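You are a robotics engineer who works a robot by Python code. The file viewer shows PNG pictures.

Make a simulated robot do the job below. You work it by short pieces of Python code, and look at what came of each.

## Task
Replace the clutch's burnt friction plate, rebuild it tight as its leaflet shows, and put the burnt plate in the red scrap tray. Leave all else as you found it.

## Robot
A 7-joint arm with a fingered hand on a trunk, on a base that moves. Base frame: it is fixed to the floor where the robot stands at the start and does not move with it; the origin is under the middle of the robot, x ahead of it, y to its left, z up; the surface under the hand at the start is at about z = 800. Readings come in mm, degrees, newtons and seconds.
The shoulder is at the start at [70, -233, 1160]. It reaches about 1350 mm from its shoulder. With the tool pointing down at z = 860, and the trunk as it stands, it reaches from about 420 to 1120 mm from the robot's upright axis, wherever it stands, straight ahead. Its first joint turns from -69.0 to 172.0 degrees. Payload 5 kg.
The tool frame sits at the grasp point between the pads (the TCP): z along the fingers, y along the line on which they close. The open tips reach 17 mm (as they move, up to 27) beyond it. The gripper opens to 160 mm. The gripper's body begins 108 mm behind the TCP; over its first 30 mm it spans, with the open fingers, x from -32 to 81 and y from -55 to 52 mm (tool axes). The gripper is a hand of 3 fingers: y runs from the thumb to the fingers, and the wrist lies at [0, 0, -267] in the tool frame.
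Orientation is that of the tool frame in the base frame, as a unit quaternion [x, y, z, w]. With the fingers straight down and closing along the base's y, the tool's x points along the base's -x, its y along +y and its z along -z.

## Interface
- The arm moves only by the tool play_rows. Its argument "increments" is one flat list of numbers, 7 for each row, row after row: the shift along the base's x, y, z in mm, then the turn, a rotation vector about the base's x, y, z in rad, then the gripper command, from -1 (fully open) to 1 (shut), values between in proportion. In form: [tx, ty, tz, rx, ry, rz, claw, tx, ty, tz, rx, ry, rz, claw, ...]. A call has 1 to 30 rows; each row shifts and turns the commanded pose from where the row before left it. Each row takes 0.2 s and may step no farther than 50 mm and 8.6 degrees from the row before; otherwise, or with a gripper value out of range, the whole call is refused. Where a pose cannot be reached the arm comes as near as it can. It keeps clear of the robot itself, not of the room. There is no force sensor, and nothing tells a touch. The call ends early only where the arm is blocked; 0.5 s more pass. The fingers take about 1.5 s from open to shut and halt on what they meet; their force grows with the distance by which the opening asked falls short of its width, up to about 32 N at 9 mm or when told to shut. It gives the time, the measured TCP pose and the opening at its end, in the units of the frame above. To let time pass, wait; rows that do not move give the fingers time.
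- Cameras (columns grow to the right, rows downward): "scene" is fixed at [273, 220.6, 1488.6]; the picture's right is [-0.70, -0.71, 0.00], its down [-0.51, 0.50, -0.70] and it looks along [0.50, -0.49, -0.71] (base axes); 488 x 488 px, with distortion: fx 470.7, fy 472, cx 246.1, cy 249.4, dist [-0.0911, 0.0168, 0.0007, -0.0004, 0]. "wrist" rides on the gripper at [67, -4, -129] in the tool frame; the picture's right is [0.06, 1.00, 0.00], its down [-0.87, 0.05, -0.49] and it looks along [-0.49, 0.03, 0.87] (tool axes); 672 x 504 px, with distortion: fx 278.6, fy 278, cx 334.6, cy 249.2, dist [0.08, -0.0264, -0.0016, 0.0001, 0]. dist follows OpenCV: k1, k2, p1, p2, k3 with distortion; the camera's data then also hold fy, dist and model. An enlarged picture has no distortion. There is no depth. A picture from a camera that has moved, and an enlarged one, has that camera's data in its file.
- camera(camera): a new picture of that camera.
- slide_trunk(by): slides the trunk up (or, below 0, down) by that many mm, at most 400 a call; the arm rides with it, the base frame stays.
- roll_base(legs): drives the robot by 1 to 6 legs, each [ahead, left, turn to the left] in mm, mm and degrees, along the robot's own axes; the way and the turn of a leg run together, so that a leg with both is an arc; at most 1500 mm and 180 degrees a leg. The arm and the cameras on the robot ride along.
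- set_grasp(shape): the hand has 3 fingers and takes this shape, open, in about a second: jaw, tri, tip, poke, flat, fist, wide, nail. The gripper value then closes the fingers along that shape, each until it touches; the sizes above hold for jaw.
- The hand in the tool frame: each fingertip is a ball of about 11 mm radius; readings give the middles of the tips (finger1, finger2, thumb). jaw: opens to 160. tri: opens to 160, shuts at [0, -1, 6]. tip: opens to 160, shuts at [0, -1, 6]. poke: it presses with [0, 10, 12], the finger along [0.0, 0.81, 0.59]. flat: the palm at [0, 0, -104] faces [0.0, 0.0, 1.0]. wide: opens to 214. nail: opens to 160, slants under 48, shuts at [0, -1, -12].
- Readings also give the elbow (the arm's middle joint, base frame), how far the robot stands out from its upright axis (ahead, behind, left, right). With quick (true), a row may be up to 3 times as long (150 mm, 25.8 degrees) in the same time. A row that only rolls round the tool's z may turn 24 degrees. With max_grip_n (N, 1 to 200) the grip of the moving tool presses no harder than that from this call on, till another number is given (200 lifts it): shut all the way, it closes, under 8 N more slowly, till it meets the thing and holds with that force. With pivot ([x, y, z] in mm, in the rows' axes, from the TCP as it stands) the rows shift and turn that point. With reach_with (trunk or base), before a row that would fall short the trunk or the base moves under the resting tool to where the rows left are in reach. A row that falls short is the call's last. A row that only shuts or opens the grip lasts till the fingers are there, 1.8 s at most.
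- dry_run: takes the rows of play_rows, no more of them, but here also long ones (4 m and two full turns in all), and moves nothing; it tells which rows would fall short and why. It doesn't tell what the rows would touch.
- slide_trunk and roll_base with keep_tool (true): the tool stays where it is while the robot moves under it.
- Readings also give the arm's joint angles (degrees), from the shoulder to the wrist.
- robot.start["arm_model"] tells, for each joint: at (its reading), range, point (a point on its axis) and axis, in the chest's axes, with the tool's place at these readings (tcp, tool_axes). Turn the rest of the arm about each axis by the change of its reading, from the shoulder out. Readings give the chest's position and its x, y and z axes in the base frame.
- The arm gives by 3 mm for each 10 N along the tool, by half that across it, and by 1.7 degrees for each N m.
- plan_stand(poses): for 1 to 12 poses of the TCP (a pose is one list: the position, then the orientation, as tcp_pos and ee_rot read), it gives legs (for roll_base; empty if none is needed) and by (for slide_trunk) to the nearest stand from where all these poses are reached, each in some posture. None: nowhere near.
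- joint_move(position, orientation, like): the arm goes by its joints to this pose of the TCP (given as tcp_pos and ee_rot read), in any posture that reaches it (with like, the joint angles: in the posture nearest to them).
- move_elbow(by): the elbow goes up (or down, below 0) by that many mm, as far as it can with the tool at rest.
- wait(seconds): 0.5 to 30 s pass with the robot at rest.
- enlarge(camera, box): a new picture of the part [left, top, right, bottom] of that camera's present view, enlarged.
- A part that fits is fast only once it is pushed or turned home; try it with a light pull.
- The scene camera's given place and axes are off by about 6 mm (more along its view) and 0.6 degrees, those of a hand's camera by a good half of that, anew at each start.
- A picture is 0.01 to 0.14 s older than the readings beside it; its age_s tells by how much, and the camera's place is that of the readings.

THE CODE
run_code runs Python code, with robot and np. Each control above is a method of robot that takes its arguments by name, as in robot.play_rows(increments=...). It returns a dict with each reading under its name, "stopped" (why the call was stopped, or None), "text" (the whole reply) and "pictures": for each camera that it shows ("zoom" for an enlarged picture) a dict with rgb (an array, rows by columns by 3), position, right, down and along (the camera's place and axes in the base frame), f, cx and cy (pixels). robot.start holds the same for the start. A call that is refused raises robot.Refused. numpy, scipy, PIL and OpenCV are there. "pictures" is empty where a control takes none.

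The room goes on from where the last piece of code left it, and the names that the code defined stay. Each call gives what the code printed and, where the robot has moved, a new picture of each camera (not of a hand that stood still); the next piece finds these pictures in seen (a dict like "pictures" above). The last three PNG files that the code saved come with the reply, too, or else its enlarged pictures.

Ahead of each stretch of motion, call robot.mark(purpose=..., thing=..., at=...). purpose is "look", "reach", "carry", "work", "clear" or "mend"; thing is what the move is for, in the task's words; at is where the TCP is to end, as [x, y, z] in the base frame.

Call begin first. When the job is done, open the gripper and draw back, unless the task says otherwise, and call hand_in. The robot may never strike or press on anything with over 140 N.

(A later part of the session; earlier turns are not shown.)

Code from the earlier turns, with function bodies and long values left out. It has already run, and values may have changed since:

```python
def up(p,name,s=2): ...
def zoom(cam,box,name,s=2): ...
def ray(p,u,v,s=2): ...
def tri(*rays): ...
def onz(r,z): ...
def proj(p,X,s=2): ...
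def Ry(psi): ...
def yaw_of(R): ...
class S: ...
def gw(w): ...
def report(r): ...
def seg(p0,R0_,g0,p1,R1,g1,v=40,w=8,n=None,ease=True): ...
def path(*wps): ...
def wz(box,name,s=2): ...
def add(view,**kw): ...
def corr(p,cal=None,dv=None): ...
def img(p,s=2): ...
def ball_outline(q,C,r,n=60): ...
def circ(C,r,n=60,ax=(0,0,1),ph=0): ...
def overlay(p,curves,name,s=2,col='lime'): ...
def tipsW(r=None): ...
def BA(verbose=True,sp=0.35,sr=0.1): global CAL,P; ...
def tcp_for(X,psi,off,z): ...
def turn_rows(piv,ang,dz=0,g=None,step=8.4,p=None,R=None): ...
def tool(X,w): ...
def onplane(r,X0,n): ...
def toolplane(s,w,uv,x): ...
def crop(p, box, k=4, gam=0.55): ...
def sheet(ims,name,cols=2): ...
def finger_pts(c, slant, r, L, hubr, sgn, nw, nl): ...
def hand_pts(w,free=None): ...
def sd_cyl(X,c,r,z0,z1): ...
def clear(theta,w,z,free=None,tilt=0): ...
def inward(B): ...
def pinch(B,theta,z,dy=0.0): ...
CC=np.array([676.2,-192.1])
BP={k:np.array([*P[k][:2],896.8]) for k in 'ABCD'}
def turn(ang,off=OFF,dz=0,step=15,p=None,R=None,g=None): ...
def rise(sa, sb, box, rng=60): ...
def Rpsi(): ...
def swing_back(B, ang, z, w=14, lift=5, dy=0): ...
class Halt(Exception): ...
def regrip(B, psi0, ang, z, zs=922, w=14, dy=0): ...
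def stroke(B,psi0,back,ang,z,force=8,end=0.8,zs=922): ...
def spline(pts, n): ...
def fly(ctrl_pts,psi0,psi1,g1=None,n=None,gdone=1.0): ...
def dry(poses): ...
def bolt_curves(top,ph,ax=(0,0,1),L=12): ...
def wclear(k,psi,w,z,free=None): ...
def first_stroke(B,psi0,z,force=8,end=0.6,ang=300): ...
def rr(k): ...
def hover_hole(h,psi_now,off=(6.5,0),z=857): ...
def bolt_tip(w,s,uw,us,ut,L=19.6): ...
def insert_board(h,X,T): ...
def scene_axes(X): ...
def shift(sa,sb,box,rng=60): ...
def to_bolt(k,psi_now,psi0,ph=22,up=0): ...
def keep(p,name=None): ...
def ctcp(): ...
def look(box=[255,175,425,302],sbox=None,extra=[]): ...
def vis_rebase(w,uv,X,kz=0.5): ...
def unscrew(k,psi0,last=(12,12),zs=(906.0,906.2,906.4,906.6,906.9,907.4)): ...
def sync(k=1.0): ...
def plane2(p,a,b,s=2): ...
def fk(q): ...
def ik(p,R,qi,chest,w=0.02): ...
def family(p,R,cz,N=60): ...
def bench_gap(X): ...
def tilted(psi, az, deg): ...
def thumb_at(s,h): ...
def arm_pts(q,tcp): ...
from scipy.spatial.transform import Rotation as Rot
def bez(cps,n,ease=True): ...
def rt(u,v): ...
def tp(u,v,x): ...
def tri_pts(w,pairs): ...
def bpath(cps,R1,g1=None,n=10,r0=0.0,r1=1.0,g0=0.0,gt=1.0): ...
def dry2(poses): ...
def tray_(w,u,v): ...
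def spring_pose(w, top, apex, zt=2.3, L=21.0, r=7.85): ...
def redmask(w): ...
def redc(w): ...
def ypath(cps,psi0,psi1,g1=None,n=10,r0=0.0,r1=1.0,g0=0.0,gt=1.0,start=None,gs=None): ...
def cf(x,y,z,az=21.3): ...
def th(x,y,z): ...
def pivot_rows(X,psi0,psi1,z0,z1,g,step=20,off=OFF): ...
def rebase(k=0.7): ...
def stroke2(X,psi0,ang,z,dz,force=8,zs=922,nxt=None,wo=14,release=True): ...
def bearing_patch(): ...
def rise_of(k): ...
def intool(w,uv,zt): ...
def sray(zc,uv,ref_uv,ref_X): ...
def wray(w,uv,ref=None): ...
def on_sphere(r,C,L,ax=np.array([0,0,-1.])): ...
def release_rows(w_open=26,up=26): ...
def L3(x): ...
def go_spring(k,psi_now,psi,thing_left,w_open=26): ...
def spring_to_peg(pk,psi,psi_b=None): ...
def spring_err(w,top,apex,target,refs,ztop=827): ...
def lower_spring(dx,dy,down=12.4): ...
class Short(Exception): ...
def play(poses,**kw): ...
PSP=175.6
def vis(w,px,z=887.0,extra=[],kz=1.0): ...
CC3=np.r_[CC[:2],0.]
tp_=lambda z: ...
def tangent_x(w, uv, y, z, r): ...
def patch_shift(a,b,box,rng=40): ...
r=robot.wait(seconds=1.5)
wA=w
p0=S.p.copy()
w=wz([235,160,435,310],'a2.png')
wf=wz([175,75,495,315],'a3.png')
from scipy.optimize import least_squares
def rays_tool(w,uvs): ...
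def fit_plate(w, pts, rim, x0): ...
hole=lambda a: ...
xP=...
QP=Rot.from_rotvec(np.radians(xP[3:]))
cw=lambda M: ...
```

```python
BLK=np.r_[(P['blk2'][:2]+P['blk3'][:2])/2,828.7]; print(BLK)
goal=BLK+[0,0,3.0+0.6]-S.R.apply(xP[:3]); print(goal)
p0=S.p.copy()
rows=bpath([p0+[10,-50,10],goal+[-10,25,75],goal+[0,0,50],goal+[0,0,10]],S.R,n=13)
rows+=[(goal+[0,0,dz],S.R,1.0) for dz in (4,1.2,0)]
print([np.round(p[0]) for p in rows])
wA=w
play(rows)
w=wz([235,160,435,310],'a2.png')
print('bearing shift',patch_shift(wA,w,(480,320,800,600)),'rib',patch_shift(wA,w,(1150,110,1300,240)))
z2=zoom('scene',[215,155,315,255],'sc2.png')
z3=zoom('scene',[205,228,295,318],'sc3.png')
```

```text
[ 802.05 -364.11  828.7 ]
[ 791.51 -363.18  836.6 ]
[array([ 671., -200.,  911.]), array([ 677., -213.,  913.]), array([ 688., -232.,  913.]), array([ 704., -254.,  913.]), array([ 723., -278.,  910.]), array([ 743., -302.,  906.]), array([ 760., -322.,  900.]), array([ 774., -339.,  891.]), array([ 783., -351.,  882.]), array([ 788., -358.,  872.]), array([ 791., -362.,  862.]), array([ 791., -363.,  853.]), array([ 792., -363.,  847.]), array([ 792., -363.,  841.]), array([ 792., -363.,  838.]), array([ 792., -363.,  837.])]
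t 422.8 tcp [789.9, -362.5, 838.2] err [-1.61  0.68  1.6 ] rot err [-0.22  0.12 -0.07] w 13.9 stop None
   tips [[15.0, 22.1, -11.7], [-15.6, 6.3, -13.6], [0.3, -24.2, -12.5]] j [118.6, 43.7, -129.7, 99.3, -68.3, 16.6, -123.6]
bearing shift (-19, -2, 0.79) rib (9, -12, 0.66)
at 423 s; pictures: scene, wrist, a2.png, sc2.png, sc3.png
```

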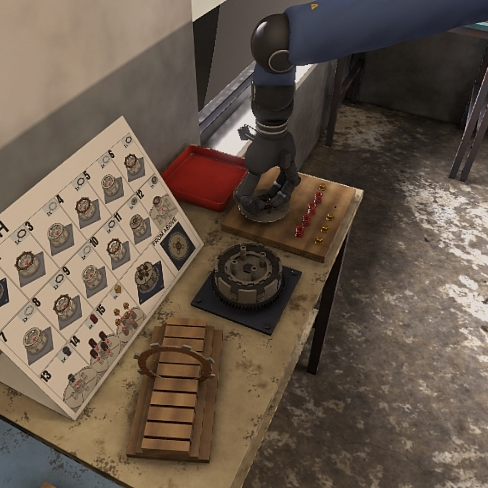

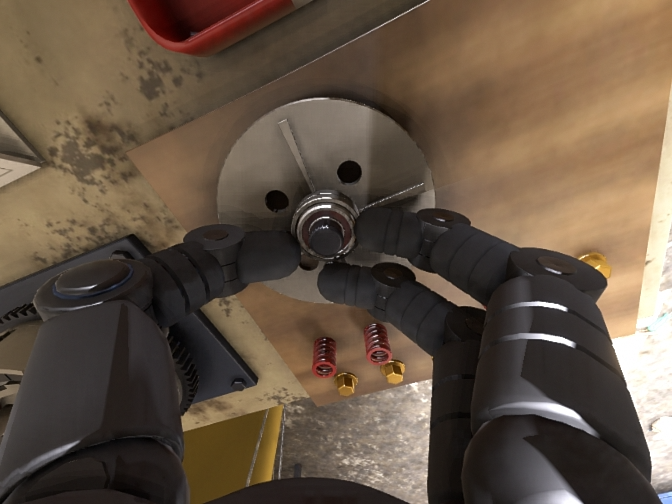

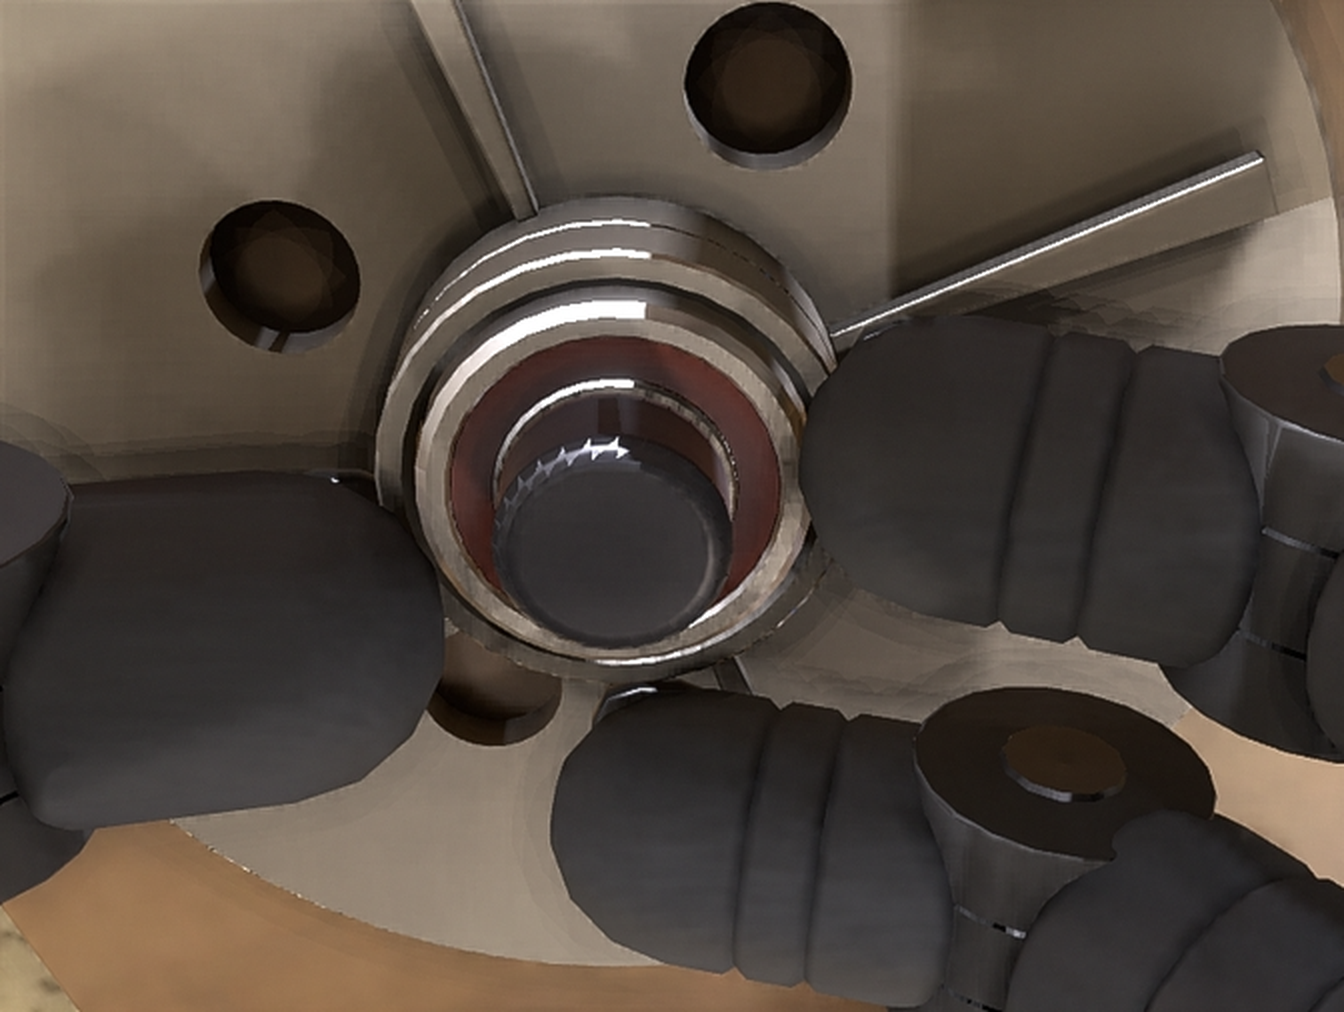

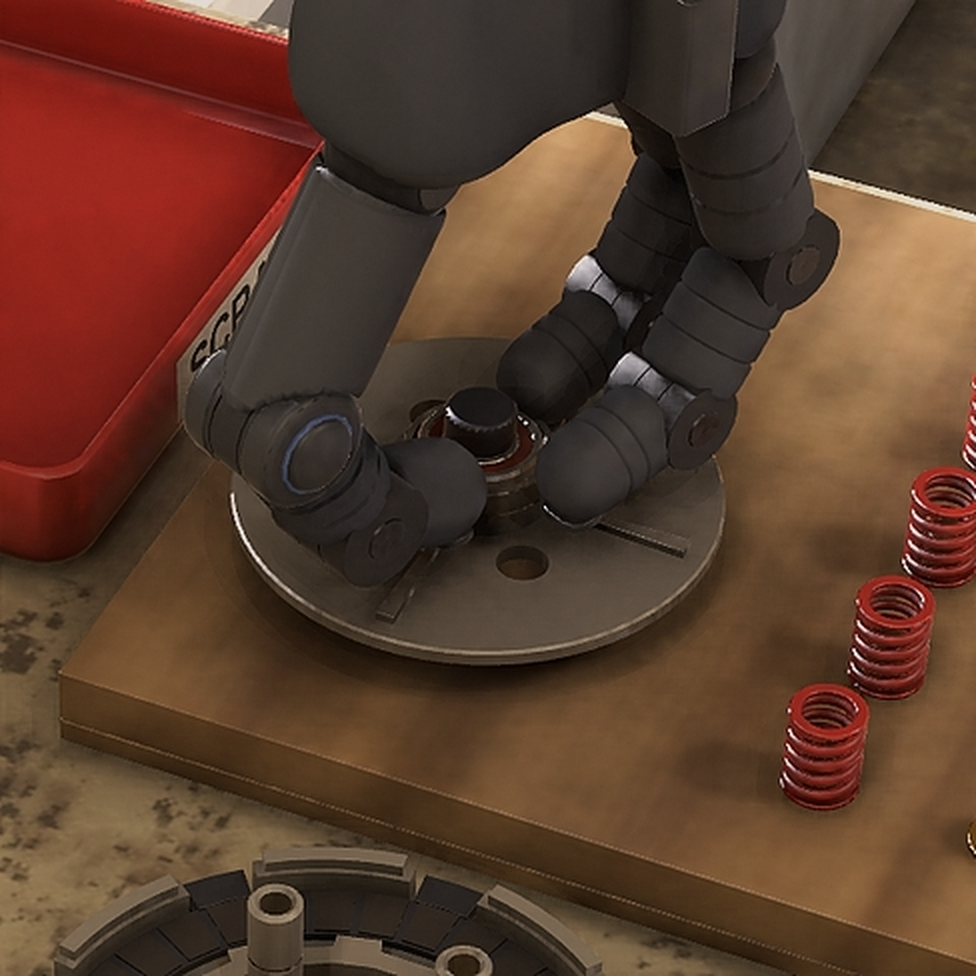

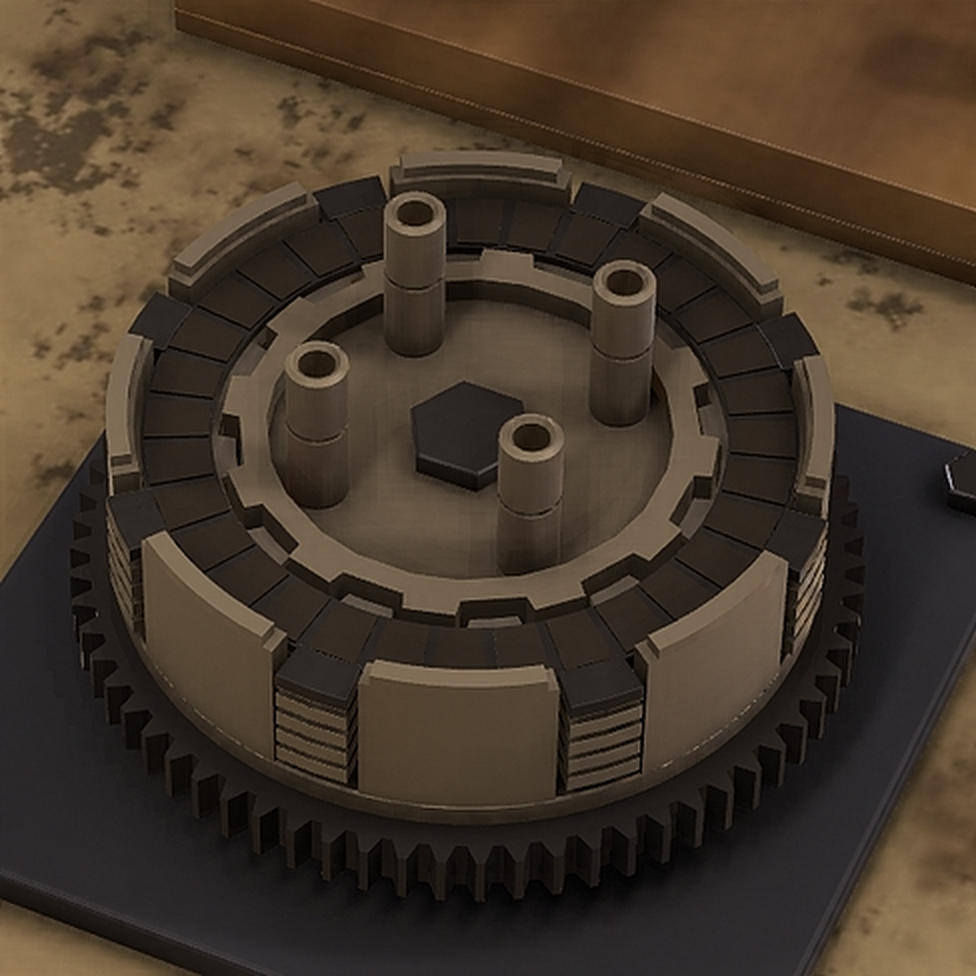

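```python
robot.mark(purpose='clear',thing='pressure plate',at=L3(S.p+[0,0,30]))
p0=S.p.copy(); g=gw(44)
play([(p0-[0,0,0.5],S.R,1.0),(p0-[0,0,0.5],S.R,g),(p0+[0,0,8],S.R,g),(p0+[0,0,30],S.R,g)])
wB=wz([175,75,495,315],'b2.png')
PSR=150.1; OFFR=np.array([7.6,0.])
hv=tcp_for(CC3,PSR,OFFR,922)
robot.mark(purpose='reach',thing='burnt friction plate',at=L3(np.r_[hv[:2],869]))
play(ypath([S.p+np.array([0,0,60]),hv+np.array([30,-40,20]),hv],PSP,PSR,gw(110),n=9,g0=0.25),quick=True)
r=robot.set_grasp(shape='jaw'); S.last=r; S.g=-1.0
print(r['fingertips'],r['tcp_pos'])
w=wz([205,70,465,265],'a3.png'); print(ctcp(),S.p)
zt=zoom('scene',[150,130,290,270],'sc2.png')
```

```text
t 425.0 tcp [790.5, -364.9, 865.3] err [-1.01 -1.72 -1.3 ] rot err [ 0.    0.11 -0.07] w 46.4 stop None
   tips [[14.7, 32.6, -12.0], [-15.3, 32.5, -10.8], [-0.9, -34.5, -11.9]] j [121.0, 43.6, -129.9, 99.4, -69.5, 18.5, -123.9]
t 427.3 tcp [667.8, -188.0, 920.9] err [-1.81  0.31 -1.1 ] rot err [-0.   -0.   -0.37] w 104.2 stop None
   tips [[15.1, 65.2, 7.5], [-14.5, 64.7, 6.5], [-0.2, -67.3, 5.1]] j [122.6, 38.3, -117.9, 118.9, -72.3, 18.5, -72.3]
[[15.3, 90.2, 6.4], [-14.9, 90.1, 7.1], [-0.3, -89.7, 5.6]] [668.0, -188.0, 920.7]
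cam tcp [ 668.37 -187.24  921.47] err [-1.24  1.07 -0.53]
[ 668.37 -187.24  921.47] [ 669.61 -188.31  922.  ]
at 428 s; pictures: scene, wrist, b2.png, a3.png, sc2.png
```

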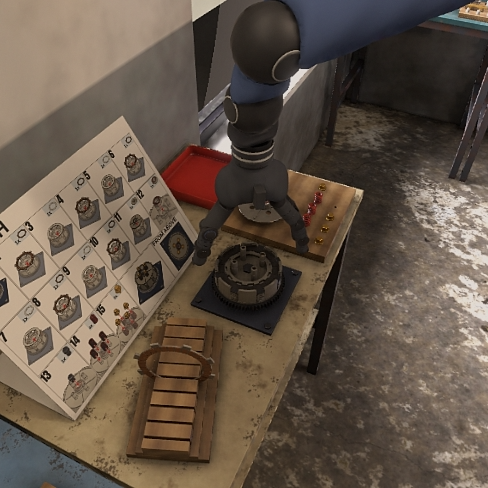

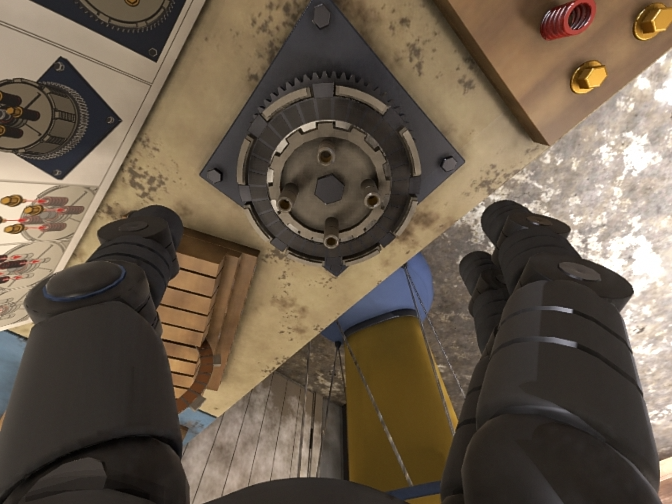

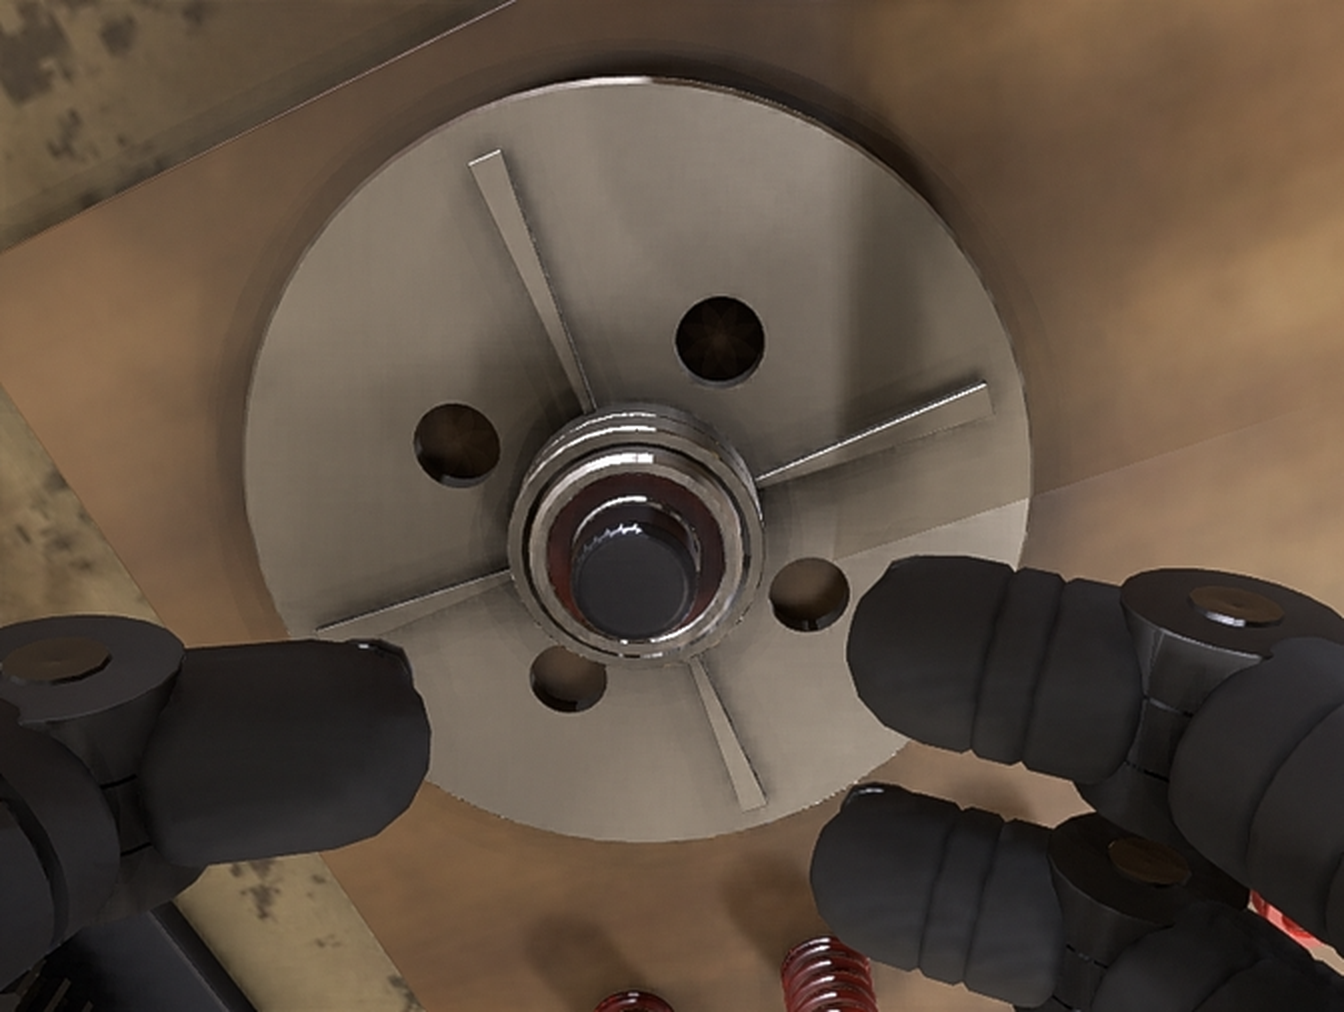

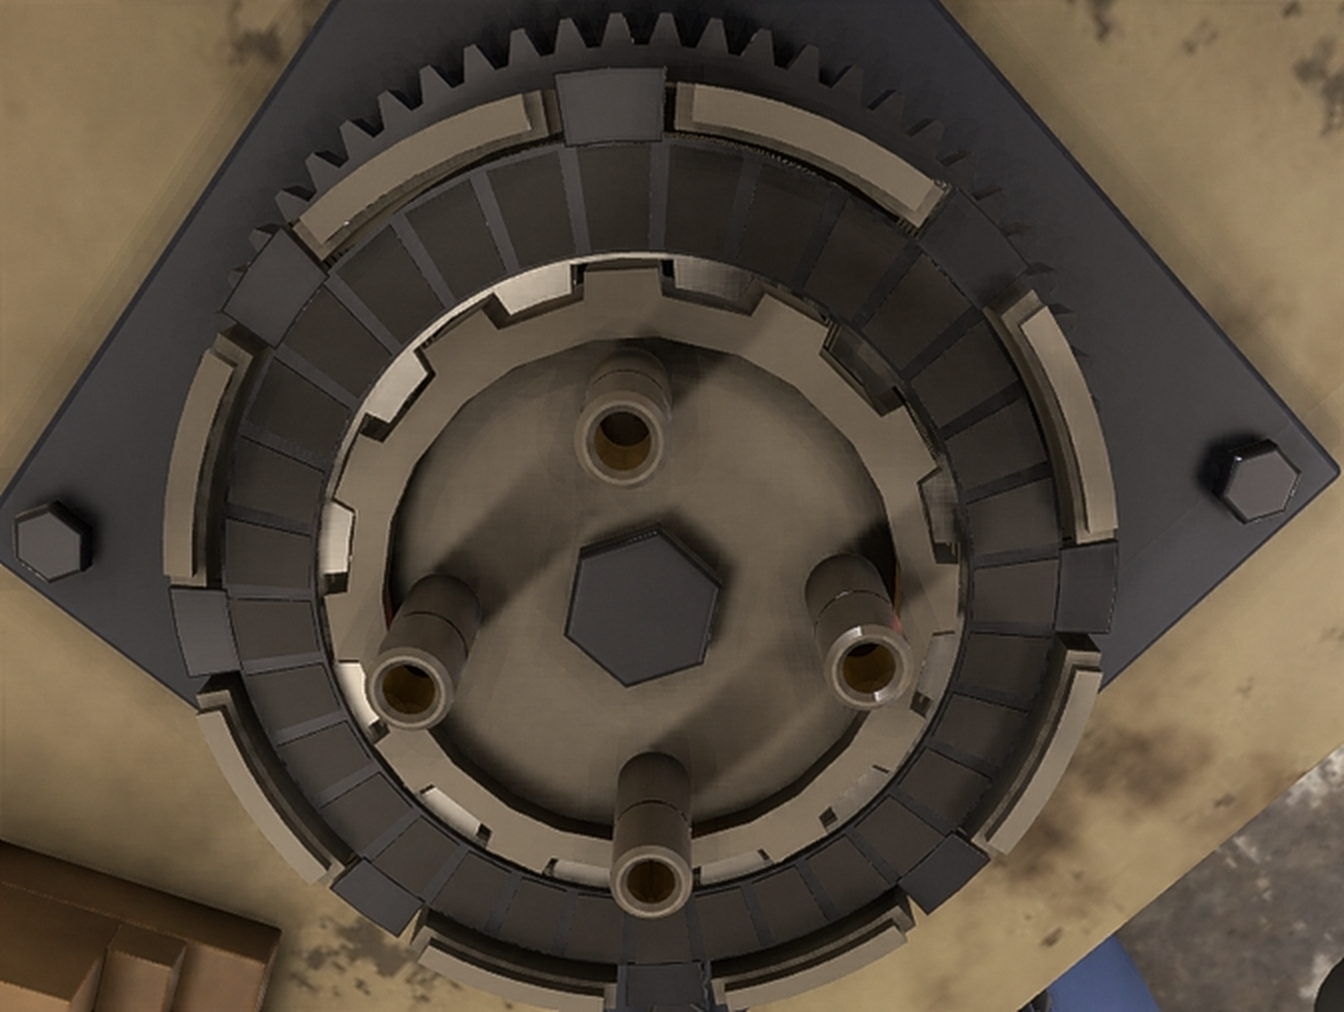

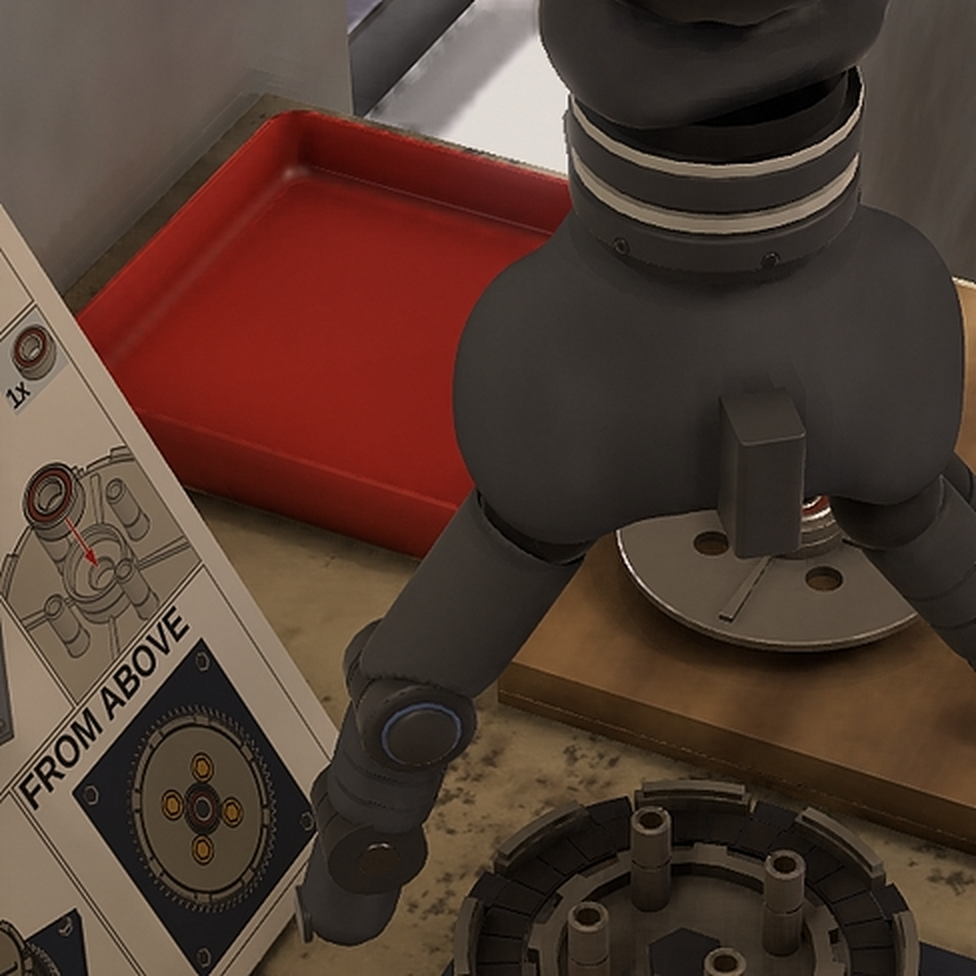

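```python
t=vis(w,{'A':(622,439),'C':(410,689),'B':(867,667),'D':(651,882)})
dv=t-w['tcp']; wc=corr(w)
def W(uv,z): 
    o,d=ray(wc,*uv); return onz((o+dv,d),z)
def pol(X): v=X[:2]-CC[:2]; return round(float(np.hypot(*v)),1),round(float(np.degrees(np.arctan2(v[1],v[0]))%360),1)
for z_ in (860,862):
    print(z_,'tabs',[pol(W(uv,z_)) for uv in [(171,589),(183,676),(1117,542),(1108,631),(555,74),(665,68),(331,887),(400,935),(930,914),(990,856)]])
    print('  ring in',[pol(W(uv,z_)) for uv in [(316,560),(962,560),(630,251),(700,892)]],'out',[pol(W(uv,z_)) for uv in [(226,540),(1057,520),(700,140)]])
print('basket top',[pol(W(uv,865.5)) for uv in [(165,577),(197,708),(1116,530),(1100,670),(524,92),(693,83)]])
print('basket shoulder',[pol(W(uv,863.5)) for uv in [(168,586),(203,692),(1116,538),(1101,650),(541,89),(678,83)]])
# heights by triangulation with the scene zoom z3 (posts as reference)
refs=[((415,212),'A'),((317,360),'C'),((624,277),'B'),((531,436),'D')]
offs=[]
for uv,k in refs:
    o,d=ray(z3,*uv); v=np.r_[BP[k][:2],887]-o; offs.append(v-(v@d)*d)
soff=np.mean(offs,axis=0); print(np.round(offs,1))
def SR(zz,uv): o,d=ray(zz,*uv); return o+soff,d
def WR(uv): o,d=ray(wc,*uv); return o+dv,d
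for nm,a,b in [('tab A corner',(555,74),(312,191)),('tab A corner2',(665,68),(380,177)),('tab 111 a',(331,887),(276,686)),('tab111 b',(400,935),(349,703)),('basket',(693,83),(404,154)),('hub tooth',(660,268),(484,252))]:
    X,res=tri(WR(a),SR(z3,b)); print(nm,np.round(X,1),res,pol(X))
for uv in [(300,112),(75,318),(160,418),(470,512),(570,180)]:
    print('tray rim',np.round(onz(SR(zt,uv),830)))
print('tray floor corner',np.round(onz(SR(zt,(292,175)),803)),'outer bottom',np.round(onz(SR(zt,(420,556)),800)))
```

```text
dv [-0.33 -0.58  1.13] res [np.float64(0.06), np.float64(0.15), np.float64(0.15), np.float64(0.18)] true tcp [ 668.  -187.8  922.6] vs cmd [-1.6  0.5  0.6]
860 tabs [(62.3, 60.9), (63.4, 71.9), (62.4, 251.1), (62.5, 240.1), (61.9, 341.6), (61.9, 330.2), (62.7, 105.6), (62.5, 117.0), (63.1, 195.2), (62.5, 206.6)]
  ring in [(43.1, 54.8), (42.4, 251.6), (43.1, 334.4), (43.9, 163.8)] out [(54.7, 53.8), (54.8, 255.2), (55.2, 325.6)]
862 tabs [(61.6, 60.4), (62.6, 71.4), (61.9, 251.6), (61.8, 240.7), (61.9, 341.5), (61.9, 330.2), (61.6, 105.2), (61.3, 116.7), (62.0, 195.7), (61.5, 207.1)]
  ring in [(42.7, 53.9), (42.1, 252.5), (43.3, 334.4), (42.8, 164.0)] out [(54.2, 53.1), (54.4, 255.8), (55.2, 325.7)]
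basket top [(61.1, 57.9), (60.8, 74.7), (60.9, 254.1), (60.8, 236.7), (60.7, 344.7), (60.7, 327.2)]
basket shoulder [(61.5, 59.6), (60.1, 73.4), (61.4, 252.6), (61.0, 238.6), (60.7, 343.1), (60.5, 328.7)]
[[-4.4 -7.3  1.9]
 [-4.5 -7.1  1.3]
 [-4.9 -6.8  1.7]
 [-4.4 -7.4  2. ]]
tab A corner [ 735.1 -211.5  861.2] [0.27, 0.27] (62.0, 341.8)
tab A corner2 [ 730.  -222.8  860.5] [0.11, 0.11] (61.9, 330.3)
tab 111 a [ 659.1 -131.4  859.4] [0.02, 0.02] (63.0, 105.7)
tab111 b [ 647.9 -136.7  860.4] [0.1, 0.1] (62.2, 117.1)
basket [ 727.  -225.2  866.6] [0.34, 0.34] (60.6, 326.9)
hub tooth [ 707.7 -217.6  861.5] [6.2, 6.2] (40.5, 321.0)
tray rim [1092. -404.  830.]
tray rim [1049. -270.  830.]
tray rim [ 986. -256.  830.]
tray rim [ 880. -297.  830.]
tray rim [ 991. -445.  830.]
tray floor corner [1096. -400.  803.] outer bottom [ 902. -293.  800.]
at 428 s; pictures: none, as the robot has not moved
```

```python
S.p=0.8*t+0.2*S.p
tr_=lambda z: tcp_for(CC3,PSR,OFFR,z)
g=gw(128)
play([(tr_(zz),S.R,g) for zz in (918,908,896,885,879)])
w=wz([145,70,525,355],'a3.png'); print(ctcp(),S.p)
z2=zoom('scene',[190,205,310,325],'sc2.png')
```

```text
t 430.4 tcp [668.3, -188.7, 878.2] err [-1.31 -0.39 -0.8 ] rot err [-0.   -0.   -0.37] w 124.6 stop None
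   tips [[14.5, 74.0, 5.7], [-15.2, 74.8, 6.3], [0.0, -76.1, 4.4]] j [119.5, 38.2, -119.6, 118.9, -70.1, 14.8, -72.3]
cam tcp [ 671.47 -188.97  877.91] err [ 1.86 -0.65 -1.09]
[ 671.47 -188.97  877.91] [ 669.61 -188.31  879.  ]
at 430 s; pictures: scene, wrist, a3.png, sc2.png
```

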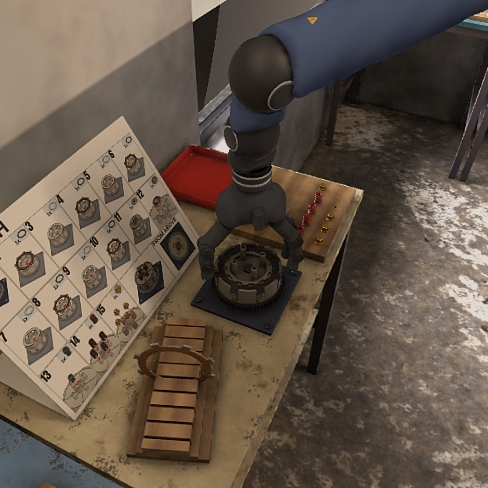

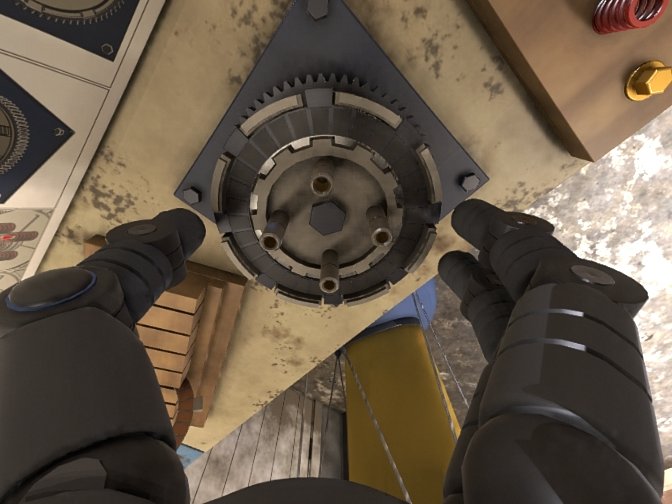

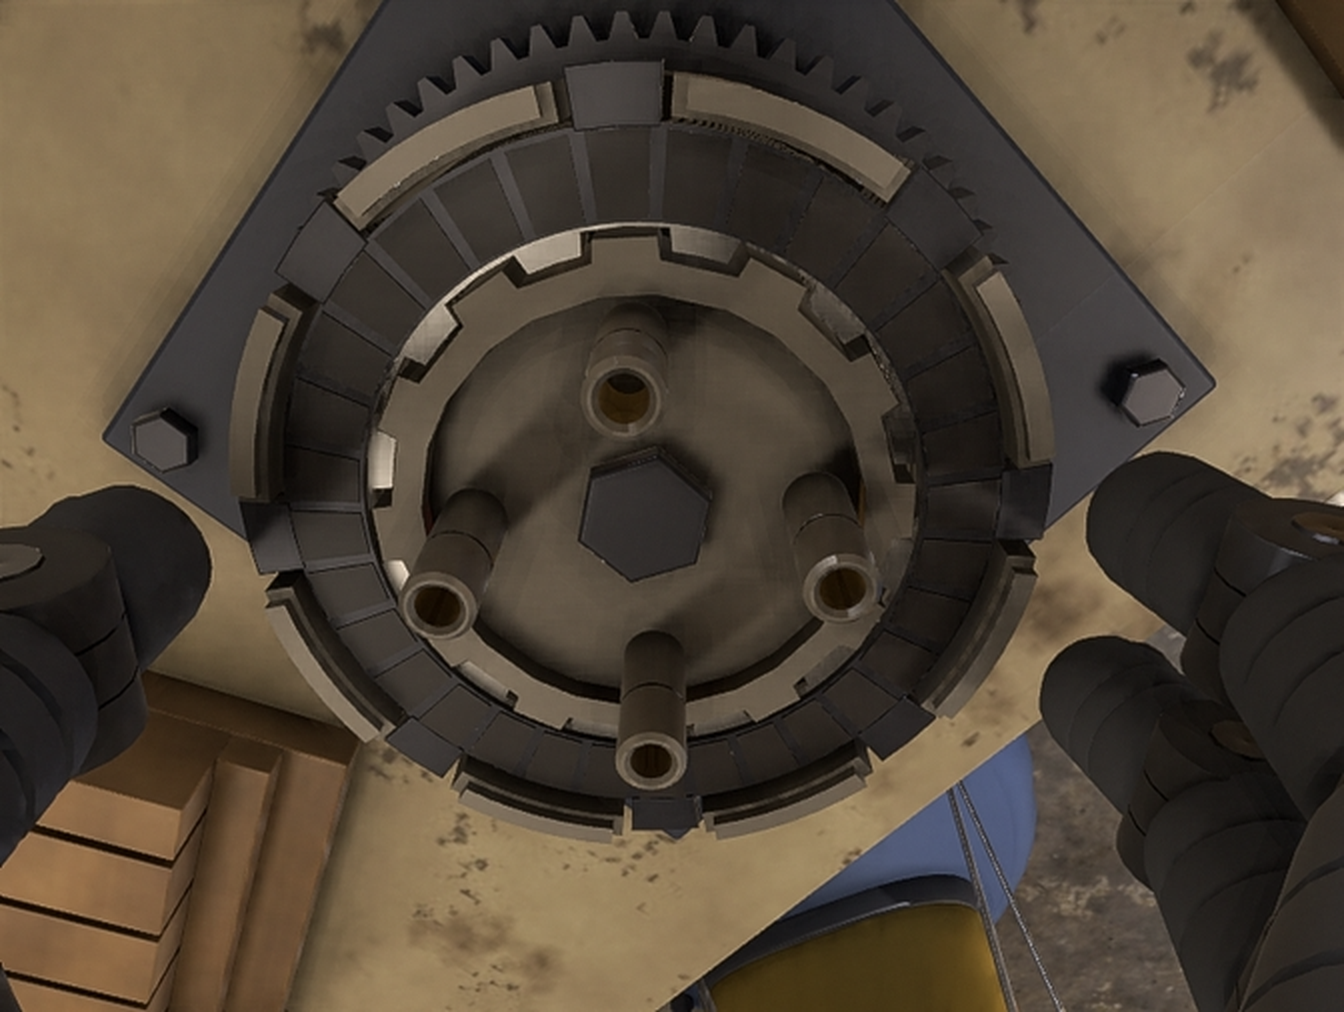

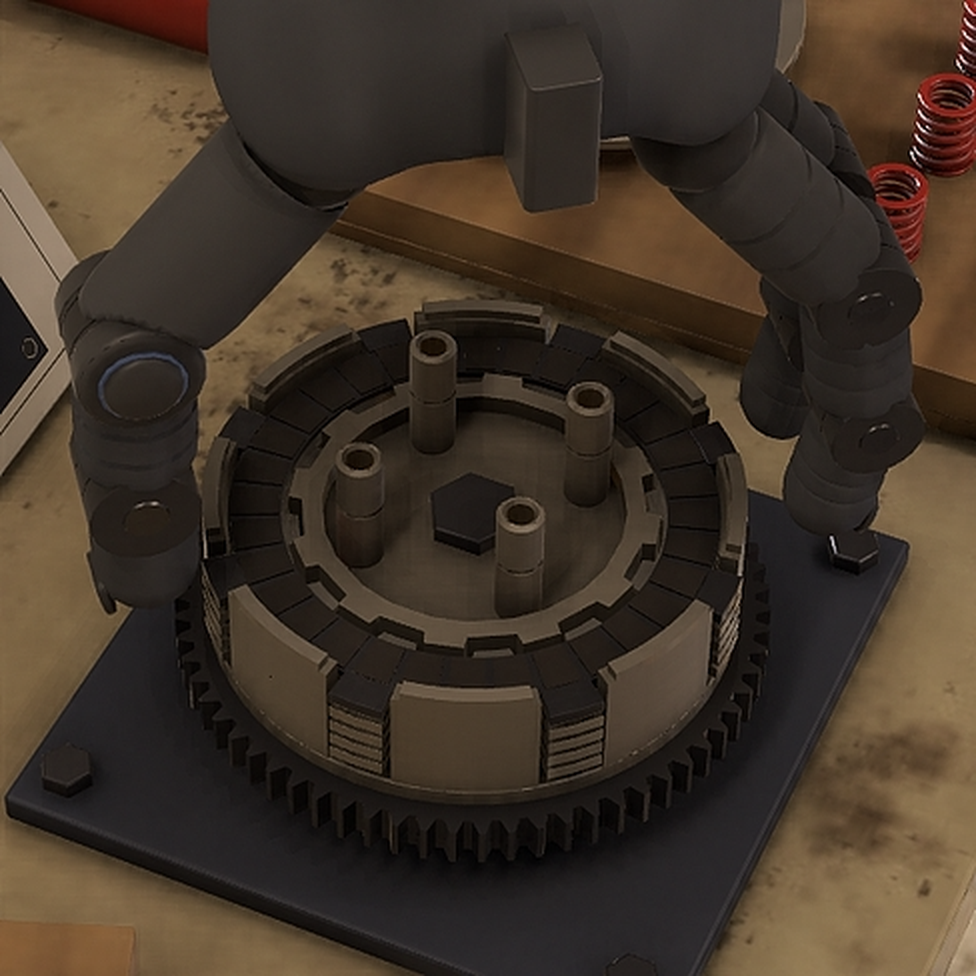

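```python
t=vis(w,{'A':(623,400),'C':(437,605),'B':(842,587),'D':(650,762)})
S.p=0.8*t+0.2*S.p
play([(tr_(zz),S.R,g) for zz in (873,869,867.7)]+[(tr_(867.7),S.R,gw(111)),(tr_(867.7),S.R,gw(111))],max_grip_n=8)
w=wz([145,70,525,355],'a3.png'); print(ctcp(),S.p)
z2=zoom('scene',[190,215,310,335],'sc2.png')
```

```text
dv [-1.43 -0.37  0.47] res [np.float64(0.32), np.float64(0.21), np.float64(0.37), np.float64(0.27)] true tcp [ 670.  -189.3  878.4] vs cmd [ 0.4 -1.  -0.6]
t 432.3 tcp [669.3, -188.7, 868.3] err [-0.31 -0.39  0.6 ] rot err [-0.   -0.   -0.37] w 113.6 stop None
   tips [[14.7, 67.2, 6.4], [-14.9, 65.6, 7.1], [-0.1, -69.4, 5.3]] j [118.6, 38.0, -119.7, 118.8, -69.7, 13.8, -72.2]
cam tcp [ 671.53 -188.83  867.02] err [ 1.92 -0.52 -0.68]
[ 671.53 -188.83  867.02] [ 669.61 -188.31  867.7 ]
at 432 s; pictures: scene, wrist, a3.png, sc2.png
```

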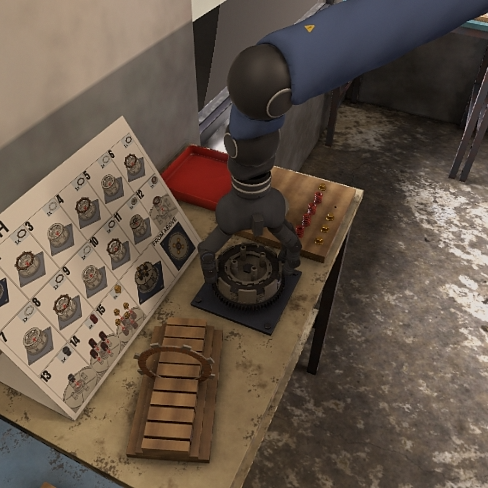

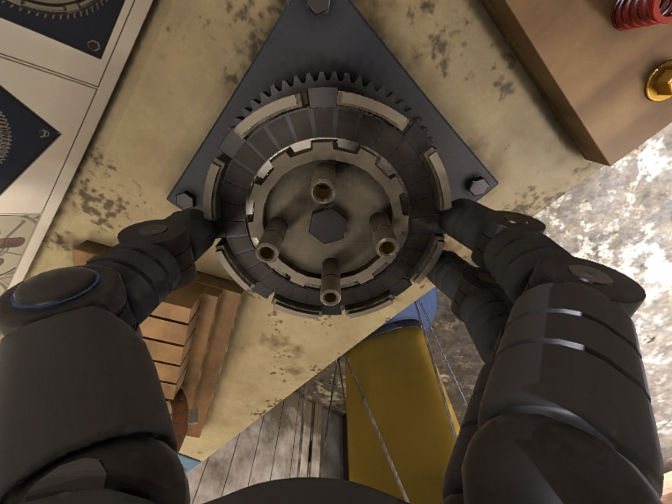

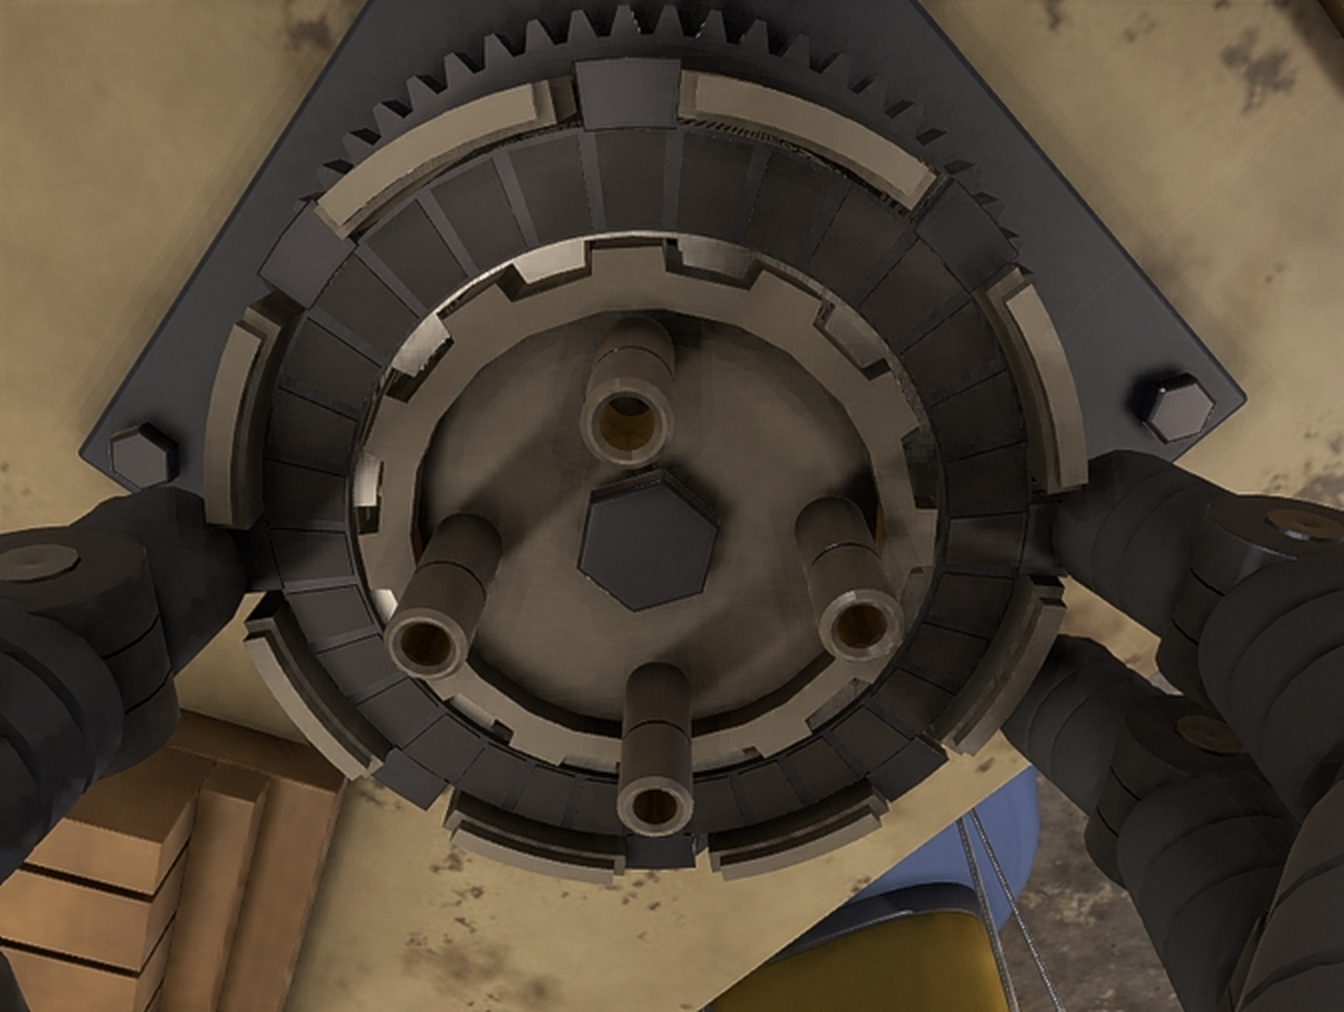

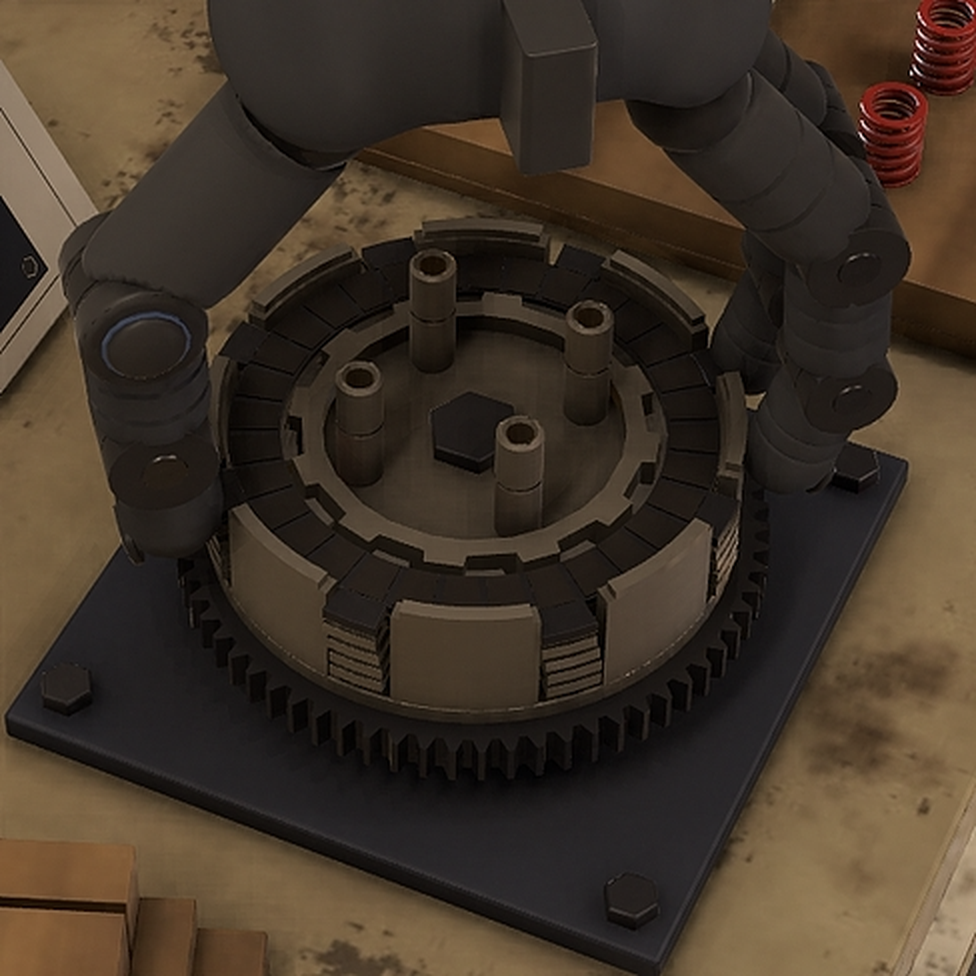

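```python
TRAY=np.array([979.,-349.,803.])
robot.mark(purpose='carry',thing='burnt friction plate',at=L3(tcp_for(TRAY,PSR,OFFR,826)))
p0=S.p.copy()
play([(p0+[0,0,dz],S.R,S.g) for dz in (1,3,5.5,8,10)])
w=wz([145,70,525,355],'a3.png'); print(ctcp(),S.p)
z2=zoom('scene',[195,220,305,330],'sc2.png')
```

```text
t 433.6 tcp [669.1, -188.7, 876.9] err [-0.51 -0.39 -0.8 ] rot err [-0.11  0.03 -0.48] w 109.0 stop None
   tips [[15.7, 63.3, 5.9], [-15.3, 65.8, 6.5], [0.5, -67.8, 4.8]] j [119.2, 38.0, -119.3, 118.8, -70.3, 14.6, -72.1]
cam tcp [ 669.53 -187.96  876.47] err [-0.08  0.35 -1.23]
[ 669.53 -187.96  876.47] [ 669.61 -188.31  877.7 ]
at 434 s; pictures: scene, wrist, a3.png, sc2.png
```

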